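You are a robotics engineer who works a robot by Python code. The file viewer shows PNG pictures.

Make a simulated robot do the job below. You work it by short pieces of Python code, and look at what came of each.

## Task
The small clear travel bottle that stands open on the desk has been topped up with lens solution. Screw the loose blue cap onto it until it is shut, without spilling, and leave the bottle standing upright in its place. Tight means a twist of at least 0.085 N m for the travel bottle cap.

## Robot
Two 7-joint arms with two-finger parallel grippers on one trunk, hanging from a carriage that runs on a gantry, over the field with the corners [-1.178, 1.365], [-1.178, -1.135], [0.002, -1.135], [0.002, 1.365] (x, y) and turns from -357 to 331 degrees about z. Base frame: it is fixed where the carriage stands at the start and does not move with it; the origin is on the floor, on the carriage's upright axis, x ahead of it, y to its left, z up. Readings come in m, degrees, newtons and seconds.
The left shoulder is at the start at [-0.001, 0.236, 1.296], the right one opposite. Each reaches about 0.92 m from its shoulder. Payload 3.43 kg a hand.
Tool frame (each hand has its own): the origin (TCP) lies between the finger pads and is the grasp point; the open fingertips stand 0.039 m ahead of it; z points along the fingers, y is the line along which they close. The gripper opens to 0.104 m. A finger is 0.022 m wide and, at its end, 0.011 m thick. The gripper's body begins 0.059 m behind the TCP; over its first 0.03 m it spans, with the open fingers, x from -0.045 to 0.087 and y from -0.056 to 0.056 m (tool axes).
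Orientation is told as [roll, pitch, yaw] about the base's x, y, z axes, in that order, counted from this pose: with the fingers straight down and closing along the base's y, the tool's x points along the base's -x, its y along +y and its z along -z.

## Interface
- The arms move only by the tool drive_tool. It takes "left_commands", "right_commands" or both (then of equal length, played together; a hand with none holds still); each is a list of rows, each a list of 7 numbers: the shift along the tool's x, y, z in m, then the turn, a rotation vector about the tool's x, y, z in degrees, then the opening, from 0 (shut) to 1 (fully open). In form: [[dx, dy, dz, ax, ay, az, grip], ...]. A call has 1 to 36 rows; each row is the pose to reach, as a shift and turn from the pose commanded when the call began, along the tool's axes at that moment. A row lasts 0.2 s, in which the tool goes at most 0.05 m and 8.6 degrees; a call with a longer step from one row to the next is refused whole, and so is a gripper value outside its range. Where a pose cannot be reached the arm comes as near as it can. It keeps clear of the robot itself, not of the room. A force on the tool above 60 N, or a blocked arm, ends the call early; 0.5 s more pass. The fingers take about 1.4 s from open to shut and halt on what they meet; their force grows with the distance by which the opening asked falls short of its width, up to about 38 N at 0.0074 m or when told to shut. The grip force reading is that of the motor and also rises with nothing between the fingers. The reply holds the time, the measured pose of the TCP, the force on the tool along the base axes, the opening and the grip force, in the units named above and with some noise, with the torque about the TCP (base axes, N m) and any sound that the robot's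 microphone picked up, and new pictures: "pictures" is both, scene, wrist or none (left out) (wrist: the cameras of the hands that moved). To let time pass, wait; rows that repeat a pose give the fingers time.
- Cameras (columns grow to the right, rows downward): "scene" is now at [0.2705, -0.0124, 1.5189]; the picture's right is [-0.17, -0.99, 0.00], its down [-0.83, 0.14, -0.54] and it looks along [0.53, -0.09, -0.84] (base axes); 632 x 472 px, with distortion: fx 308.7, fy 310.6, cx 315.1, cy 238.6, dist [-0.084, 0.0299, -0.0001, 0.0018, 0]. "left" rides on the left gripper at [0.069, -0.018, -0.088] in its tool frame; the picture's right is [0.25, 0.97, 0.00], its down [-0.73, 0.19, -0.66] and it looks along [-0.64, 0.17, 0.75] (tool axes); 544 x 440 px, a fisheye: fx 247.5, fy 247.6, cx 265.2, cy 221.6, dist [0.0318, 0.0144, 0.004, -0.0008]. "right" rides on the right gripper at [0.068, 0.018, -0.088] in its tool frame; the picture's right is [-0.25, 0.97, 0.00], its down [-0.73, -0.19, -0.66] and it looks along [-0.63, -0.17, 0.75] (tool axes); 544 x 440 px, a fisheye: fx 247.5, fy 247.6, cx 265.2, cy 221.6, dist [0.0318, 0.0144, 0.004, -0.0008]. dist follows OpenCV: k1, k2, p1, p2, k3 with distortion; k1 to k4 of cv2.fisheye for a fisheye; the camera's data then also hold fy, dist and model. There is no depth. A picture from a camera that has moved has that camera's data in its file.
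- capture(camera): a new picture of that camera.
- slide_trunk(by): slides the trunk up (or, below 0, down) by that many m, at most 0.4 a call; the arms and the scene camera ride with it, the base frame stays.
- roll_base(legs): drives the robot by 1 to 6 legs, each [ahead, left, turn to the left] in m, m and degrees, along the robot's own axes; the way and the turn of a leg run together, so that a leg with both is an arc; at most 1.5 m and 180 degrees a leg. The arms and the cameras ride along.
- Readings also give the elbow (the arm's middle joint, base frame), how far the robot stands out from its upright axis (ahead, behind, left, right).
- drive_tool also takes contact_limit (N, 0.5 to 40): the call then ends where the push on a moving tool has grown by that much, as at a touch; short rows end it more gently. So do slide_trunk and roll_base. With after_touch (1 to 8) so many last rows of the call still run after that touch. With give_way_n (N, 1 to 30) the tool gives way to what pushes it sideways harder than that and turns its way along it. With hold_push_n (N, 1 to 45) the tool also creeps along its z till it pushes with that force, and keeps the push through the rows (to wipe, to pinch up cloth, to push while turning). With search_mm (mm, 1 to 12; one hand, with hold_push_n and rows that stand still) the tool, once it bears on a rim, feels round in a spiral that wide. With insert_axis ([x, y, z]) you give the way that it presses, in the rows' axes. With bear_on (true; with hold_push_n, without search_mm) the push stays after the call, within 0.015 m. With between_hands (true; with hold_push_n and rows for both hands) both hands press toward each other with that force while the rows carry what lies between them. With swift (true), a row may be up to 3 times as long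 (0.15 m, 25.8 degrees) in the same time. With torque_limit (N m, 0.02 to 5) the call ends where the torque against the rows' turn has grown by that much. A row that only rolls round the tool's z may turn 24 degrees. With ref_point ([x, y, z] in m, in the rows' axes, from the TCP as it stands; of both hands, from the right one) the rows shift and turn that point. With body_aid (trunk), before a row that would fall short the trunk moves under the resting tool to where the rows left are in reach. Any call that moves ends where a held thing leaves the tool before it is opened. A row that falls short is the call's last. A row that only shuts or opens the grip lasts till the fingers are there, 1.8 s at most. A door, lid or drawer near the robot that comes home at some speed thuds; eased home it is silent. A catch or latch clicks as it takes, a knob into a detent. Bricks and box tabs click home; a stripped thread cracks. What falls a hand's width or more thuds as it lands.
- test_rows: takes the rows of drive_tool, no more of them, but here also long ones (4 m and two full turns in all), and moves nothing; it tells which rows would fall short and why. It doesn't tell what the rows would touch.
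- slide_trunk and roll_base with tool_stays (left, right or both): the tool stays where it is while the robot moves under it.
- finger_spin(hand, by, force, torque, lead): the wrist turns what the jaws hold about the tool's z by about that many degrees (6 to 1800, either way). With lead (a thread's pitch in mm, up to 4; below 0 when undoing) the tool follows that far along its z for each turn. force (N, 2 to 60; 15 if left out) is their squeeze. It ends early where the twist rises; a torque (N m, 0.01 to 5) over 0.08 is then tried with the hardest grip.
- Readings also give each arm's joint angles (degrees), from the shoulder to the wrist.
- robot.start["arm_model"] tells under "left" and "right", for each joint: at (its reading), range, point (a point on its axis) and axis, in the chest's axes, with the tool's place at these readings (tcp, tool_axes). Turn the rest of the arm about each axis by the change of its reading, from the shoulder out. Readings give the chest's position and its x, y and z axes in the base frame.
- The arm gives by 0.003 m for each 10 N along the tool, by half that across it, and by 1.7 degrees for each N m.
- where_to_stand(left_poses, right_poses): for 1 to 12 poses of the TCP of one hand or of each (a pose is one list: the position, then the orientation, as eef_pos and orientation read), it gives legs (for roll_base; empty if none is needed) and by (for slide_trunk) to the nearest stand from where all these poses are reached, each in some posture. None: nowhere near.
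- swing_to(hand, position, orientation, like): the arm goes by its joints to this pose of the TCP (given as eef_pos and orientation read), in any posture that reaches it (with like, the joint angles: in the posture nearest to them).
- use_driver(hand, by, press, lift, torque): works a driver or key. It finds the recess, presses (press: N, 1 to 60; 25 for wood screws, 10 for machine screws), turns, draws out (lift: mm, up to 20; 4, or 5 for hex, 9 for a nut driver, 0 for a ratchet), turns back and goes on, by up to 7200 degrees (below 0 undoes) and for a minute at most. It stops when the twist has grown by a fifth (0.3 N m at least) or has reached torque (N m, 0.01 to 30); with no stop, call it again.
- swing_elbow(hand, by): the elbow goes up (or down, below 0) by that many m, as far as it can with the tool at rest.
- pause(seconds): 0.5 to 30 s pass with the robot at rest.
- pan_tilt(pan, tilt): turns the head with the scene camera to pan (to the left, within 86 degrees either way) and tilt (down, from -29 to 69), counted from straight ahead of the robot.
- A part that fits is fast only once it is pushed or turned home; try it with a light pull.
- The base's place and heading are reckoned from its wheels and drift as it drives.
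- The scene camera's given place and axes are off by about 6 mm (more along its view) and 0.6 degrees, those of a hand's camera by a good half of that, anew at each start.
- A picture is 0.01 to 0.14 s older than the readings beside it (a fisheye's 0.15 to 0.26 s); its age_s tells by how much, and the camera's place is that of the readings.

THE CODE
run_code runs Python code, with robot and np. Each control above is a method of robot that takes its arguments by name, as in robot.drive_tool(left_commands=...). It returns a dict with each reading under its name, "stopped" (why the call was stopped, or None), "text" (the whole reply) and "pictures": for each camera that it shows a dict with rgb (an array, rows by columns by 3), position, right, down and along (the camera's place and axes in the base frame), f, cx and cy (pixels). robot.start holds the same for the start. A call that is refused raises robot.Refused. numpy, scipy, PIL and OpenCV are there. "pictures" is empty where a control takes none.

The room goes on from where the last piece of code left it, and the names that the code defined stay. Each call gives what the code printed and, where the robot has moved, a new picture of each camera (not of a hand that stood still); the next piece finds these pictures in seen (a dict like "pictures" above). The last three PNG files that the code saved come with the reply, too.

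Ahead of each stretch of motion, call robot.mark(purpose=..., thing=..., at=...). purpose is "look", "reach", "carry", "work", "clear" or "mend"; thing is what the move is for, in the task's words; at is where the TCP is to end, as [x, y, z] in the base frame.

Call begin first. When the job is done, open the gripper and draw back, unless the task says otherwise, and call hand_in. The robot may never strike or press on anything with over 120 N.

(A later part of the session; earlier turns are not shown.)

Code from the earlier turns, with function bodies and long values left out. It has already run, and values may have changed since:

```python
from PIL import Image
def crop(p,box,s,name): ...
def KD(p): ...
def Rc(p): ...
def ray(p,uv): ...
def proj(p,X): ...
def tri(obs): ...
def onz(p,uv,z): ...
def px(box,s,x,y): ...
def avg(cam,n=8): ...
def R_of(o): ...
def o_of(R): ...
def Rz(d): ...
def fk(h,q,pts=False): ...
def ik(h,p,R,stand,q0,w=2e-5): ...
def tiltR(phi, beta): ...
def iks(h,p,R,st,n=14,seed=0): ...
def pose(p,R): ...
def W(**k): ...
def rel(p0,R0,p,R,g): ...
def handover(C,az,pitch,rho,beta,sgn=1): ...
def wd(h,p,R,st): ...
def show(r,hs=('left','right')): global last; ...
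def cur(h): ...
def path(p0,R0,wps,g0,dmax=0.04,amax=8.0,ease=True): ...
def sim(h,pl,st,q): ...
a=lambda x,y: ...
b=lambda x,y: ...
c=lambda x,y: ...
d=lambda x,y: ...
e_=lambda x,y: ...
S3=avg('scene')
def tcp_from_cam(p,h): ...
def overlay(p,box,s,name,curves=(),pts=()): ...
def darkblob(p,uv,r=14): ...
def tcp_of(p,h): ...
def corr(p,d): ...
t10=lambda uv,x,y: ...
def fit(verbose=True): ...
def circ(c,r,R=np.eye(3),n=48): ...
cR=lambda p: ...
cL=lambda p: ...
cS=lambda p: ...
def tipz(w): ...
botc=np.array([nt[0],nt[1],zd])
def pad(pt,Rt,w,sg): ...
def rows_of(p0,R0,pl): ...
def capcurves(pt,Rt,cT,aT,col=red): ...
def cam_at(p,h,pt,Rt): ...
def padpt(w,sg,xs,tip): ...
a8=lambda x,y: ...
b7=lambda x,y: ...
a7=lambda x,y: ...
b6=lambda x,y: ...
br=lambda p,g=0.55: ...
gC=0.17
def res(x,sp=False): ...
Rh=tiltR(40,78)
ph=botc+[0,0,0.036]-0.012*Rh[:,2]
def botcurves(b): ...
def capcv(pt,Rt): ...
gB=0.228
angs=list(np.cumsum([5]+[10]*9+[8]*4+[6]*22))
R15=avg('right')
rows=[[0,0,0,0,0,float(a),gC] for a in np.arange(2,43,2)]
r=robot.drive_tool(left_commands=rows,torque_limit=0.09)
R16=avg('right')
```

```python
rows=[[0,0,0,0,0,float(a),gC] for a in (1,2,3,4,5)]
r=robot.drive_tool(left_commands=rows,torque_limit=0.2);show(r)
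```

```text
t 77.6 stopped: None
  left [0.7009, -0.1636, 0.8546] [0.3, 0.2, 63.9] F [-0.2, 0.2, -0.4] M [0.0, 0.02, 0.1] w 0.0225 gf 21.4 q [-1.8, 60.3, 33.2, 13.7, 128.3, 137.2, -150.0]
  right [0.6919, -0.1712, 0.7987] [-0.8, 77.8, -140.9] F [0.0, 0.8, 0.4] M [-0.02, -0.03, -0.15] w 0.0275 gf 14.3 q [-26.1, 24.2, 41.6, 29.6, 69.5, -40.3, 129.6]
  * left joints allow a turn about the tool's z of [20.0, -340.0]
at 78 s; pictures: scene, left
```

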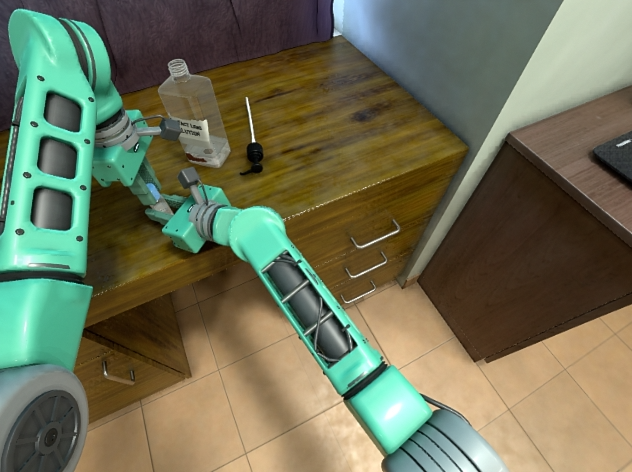

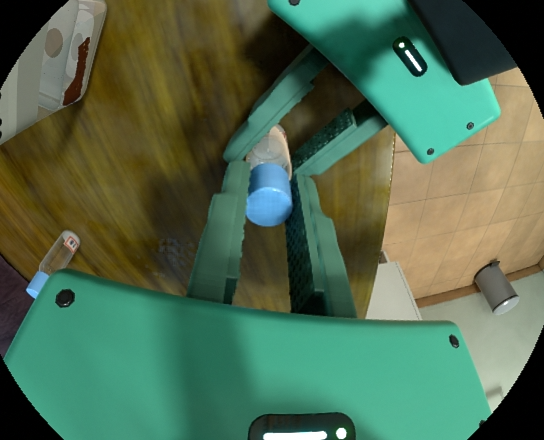

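```python
r=robot.pause(seconds=0.5);show(r)
R17=avg('right')
overlay(br(cam_at(R17,'right',ph,Rh),0.8),(160,40,320,270),4,'a.png',botcurves(botc)+[(circ(botc+[0,0,0.0895],0.0113),(0,255,0))])
```

```text
t 78.1 stopped: None
  left [0.7009, -0.1636, 0.8546] [0.3, 0.2, 63.8] F [0.4, -0.5, 0.6] M [0.01, -0.03, 0.14] w 0.0225 gf 22.4 q [-1.8, 60.3, 33.2, 13.6, 128.3, 137.2, -150.1]
  right [0.6919, -0.1712, 0.7987] [-0.8, 77.8, -140.9] F [0.0, 0.3, 0.5] M [-0.04, -0.02, -0.16] w 0.0275 gf 14.1 q [-26.1, 24.2, 41.6, 29.6, 69.5, -40.3, 129.6]
  * left_mean force [0.01, -0.04, -0.12]
  * right_mean force [0.24, 0.64, 0.44]
at 78 s; pictures: scene, a.png
```

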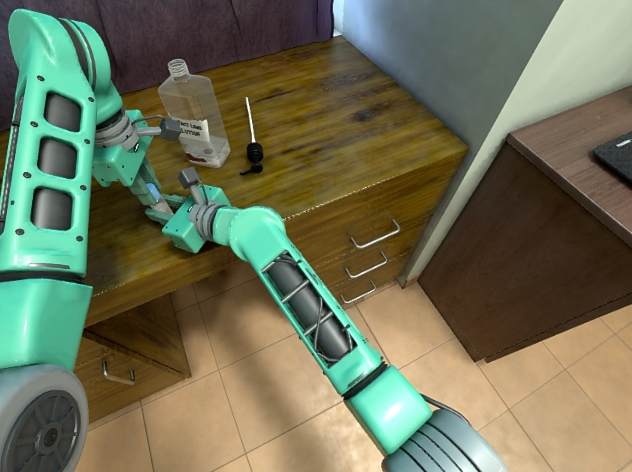

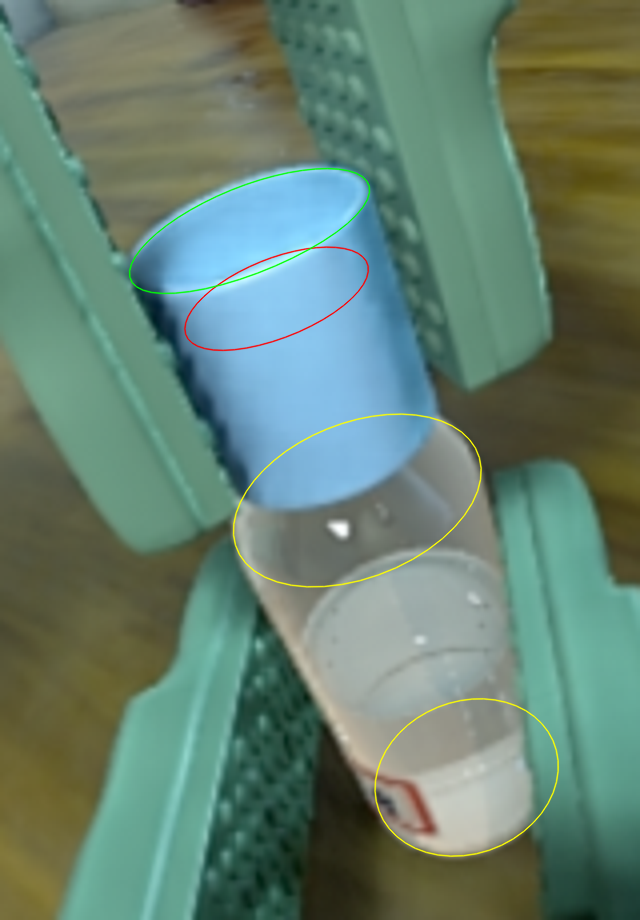

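```python
pL,RL=cur('left');gL2=0.5;gR2=0.6
endL=pL+[-0.025,0.04,0.10];endR=ph-0.10*Rh[:,2]+[0,0,0.02]
plL=[(pL,RL,gL2)]+[(p,R,gL2) for p,R,g in path(pL,RL,[(pL+[0,0,0.04],RL,gL2),(endL,RL,gL2)],gL2,dmax=0.016)]
plR=[(ph,Rh,gB)]*2+[(ph,Rh,gR2)]*5+[(p,R,gR2) for p,R,g in path(ph,Rh,[(ph-0.04*Rh[:,2],Rh,gR2),(endR,Rh,gR2)],gR2,dmax=0.02)]
plL+=[plL[-1]]*(len(plR)-len(plL))
rl,rr=rows_of(pL,RL,plL),rows_of(ph,Rh,plR)
t=robot.test_rows(left_commands=rl,right_commands=rr)['text'];print(len(rl),t)
if 'every row' in t:
    robot.mark(purpose='clear',thing='travel bottle',at=[float(x) for x in endR])
    r=robot.drive_tool(left_commands=rl,right_commands=rr);show(r)
    R18=avg('right');S18=avg('scene')
    overlay(br(cam_at(R18,'right',endR,Rh),0.8),(170,10,330,190),5,'a.png',botcurves(botc)+[(circ(botc+[0,0,0.0895],0.0113),(0,255,0))])
    Image.fromarray(np.hstack([np.array(Image.fromarray(p['rgb']).crop((85,45,285,245)).resize((700,700),Image.BICUBIC)) for p in (S3,S18)])).save('b.png')
```

```text
14 every row is in reach
t 82.4 stopped: None
  left [0.675, -0.1249, 0.9536] [0.2, 0.1, 63.2] F [0.0, 0.4, -0.7] M [-0.02, 0.01, 0.01] w 0.0519 gf 0.1 q [1.0, 61.0, 50.1, 4.3, 113.3, 155.8, -168.2]
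  right [0.6169, -0.2354, 0.838] [-0.8, 77.7, -140.7] F [-1.8, 0.5, 0.2] M [0.01, -0.03, 0.01] w 0.0625 gf 0.0 q [-20.6, -2.3, 63.0, 45.2, 67.3, -52.7, 141.9]
  * left joints allow a turn about the tool's z of [0.0, -340.0]
  * right joints allow a turn about the tool's z of [50.0, -320.0]
at 82 s; pictures: scene, right, left, a.png, b.png
```

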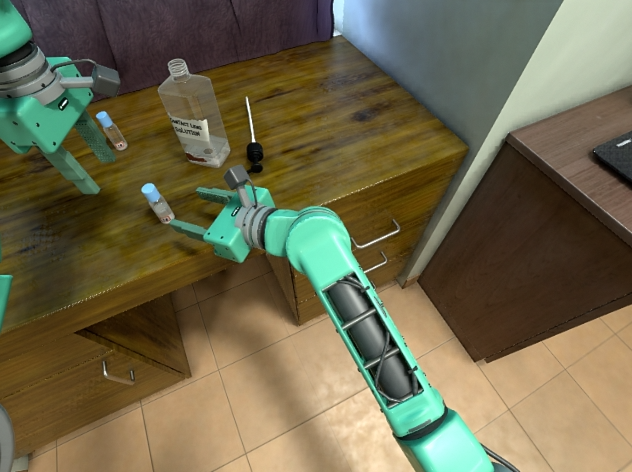

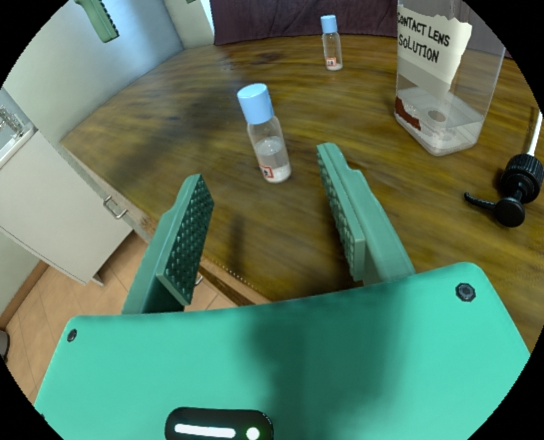

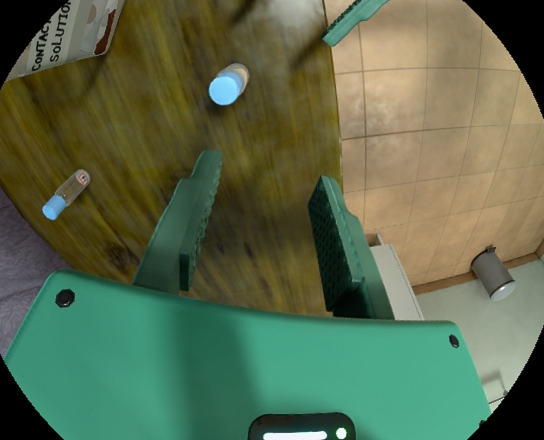

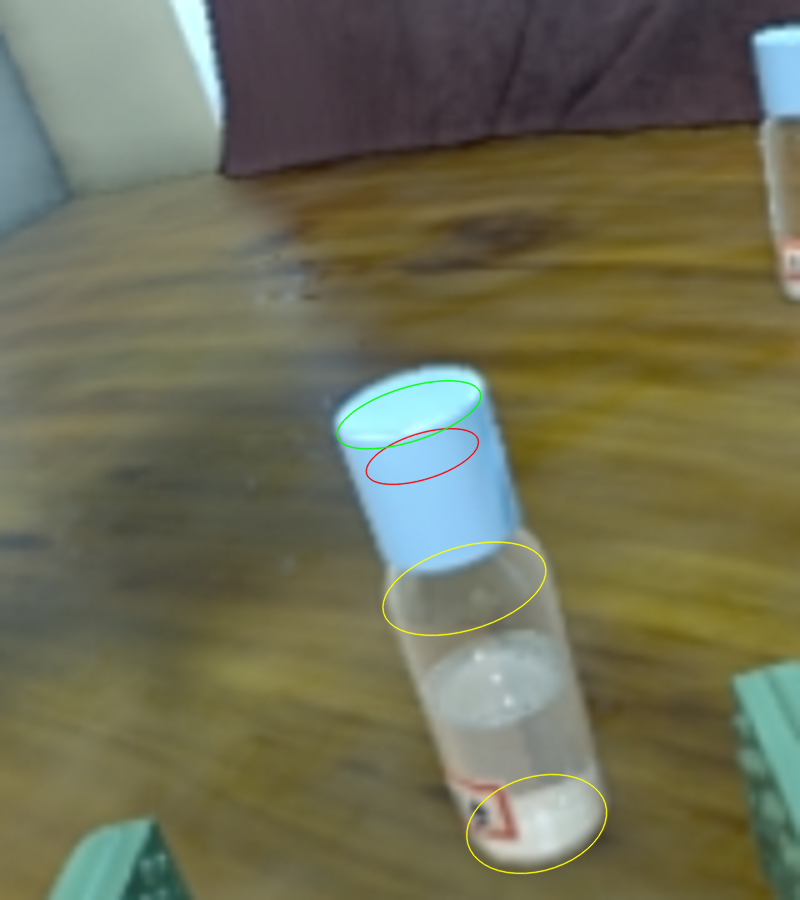

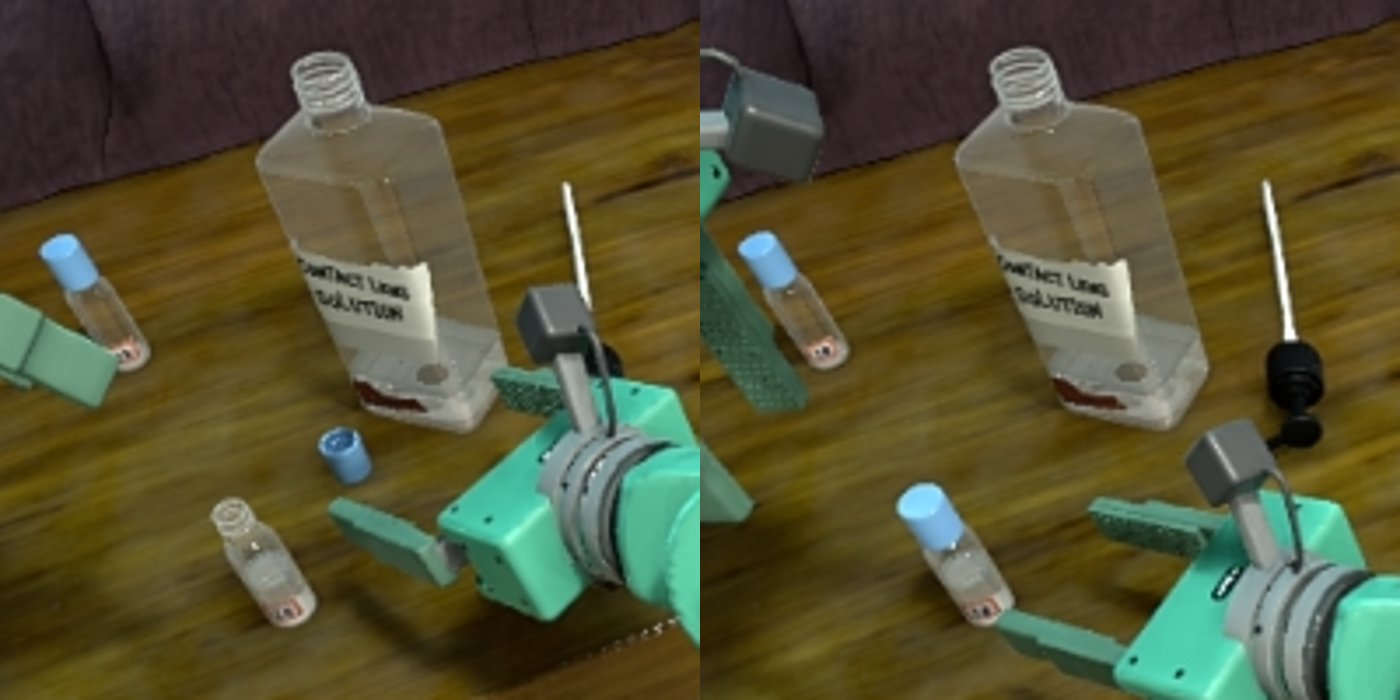

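Request:
hand_in()

```text
Handed in.
```

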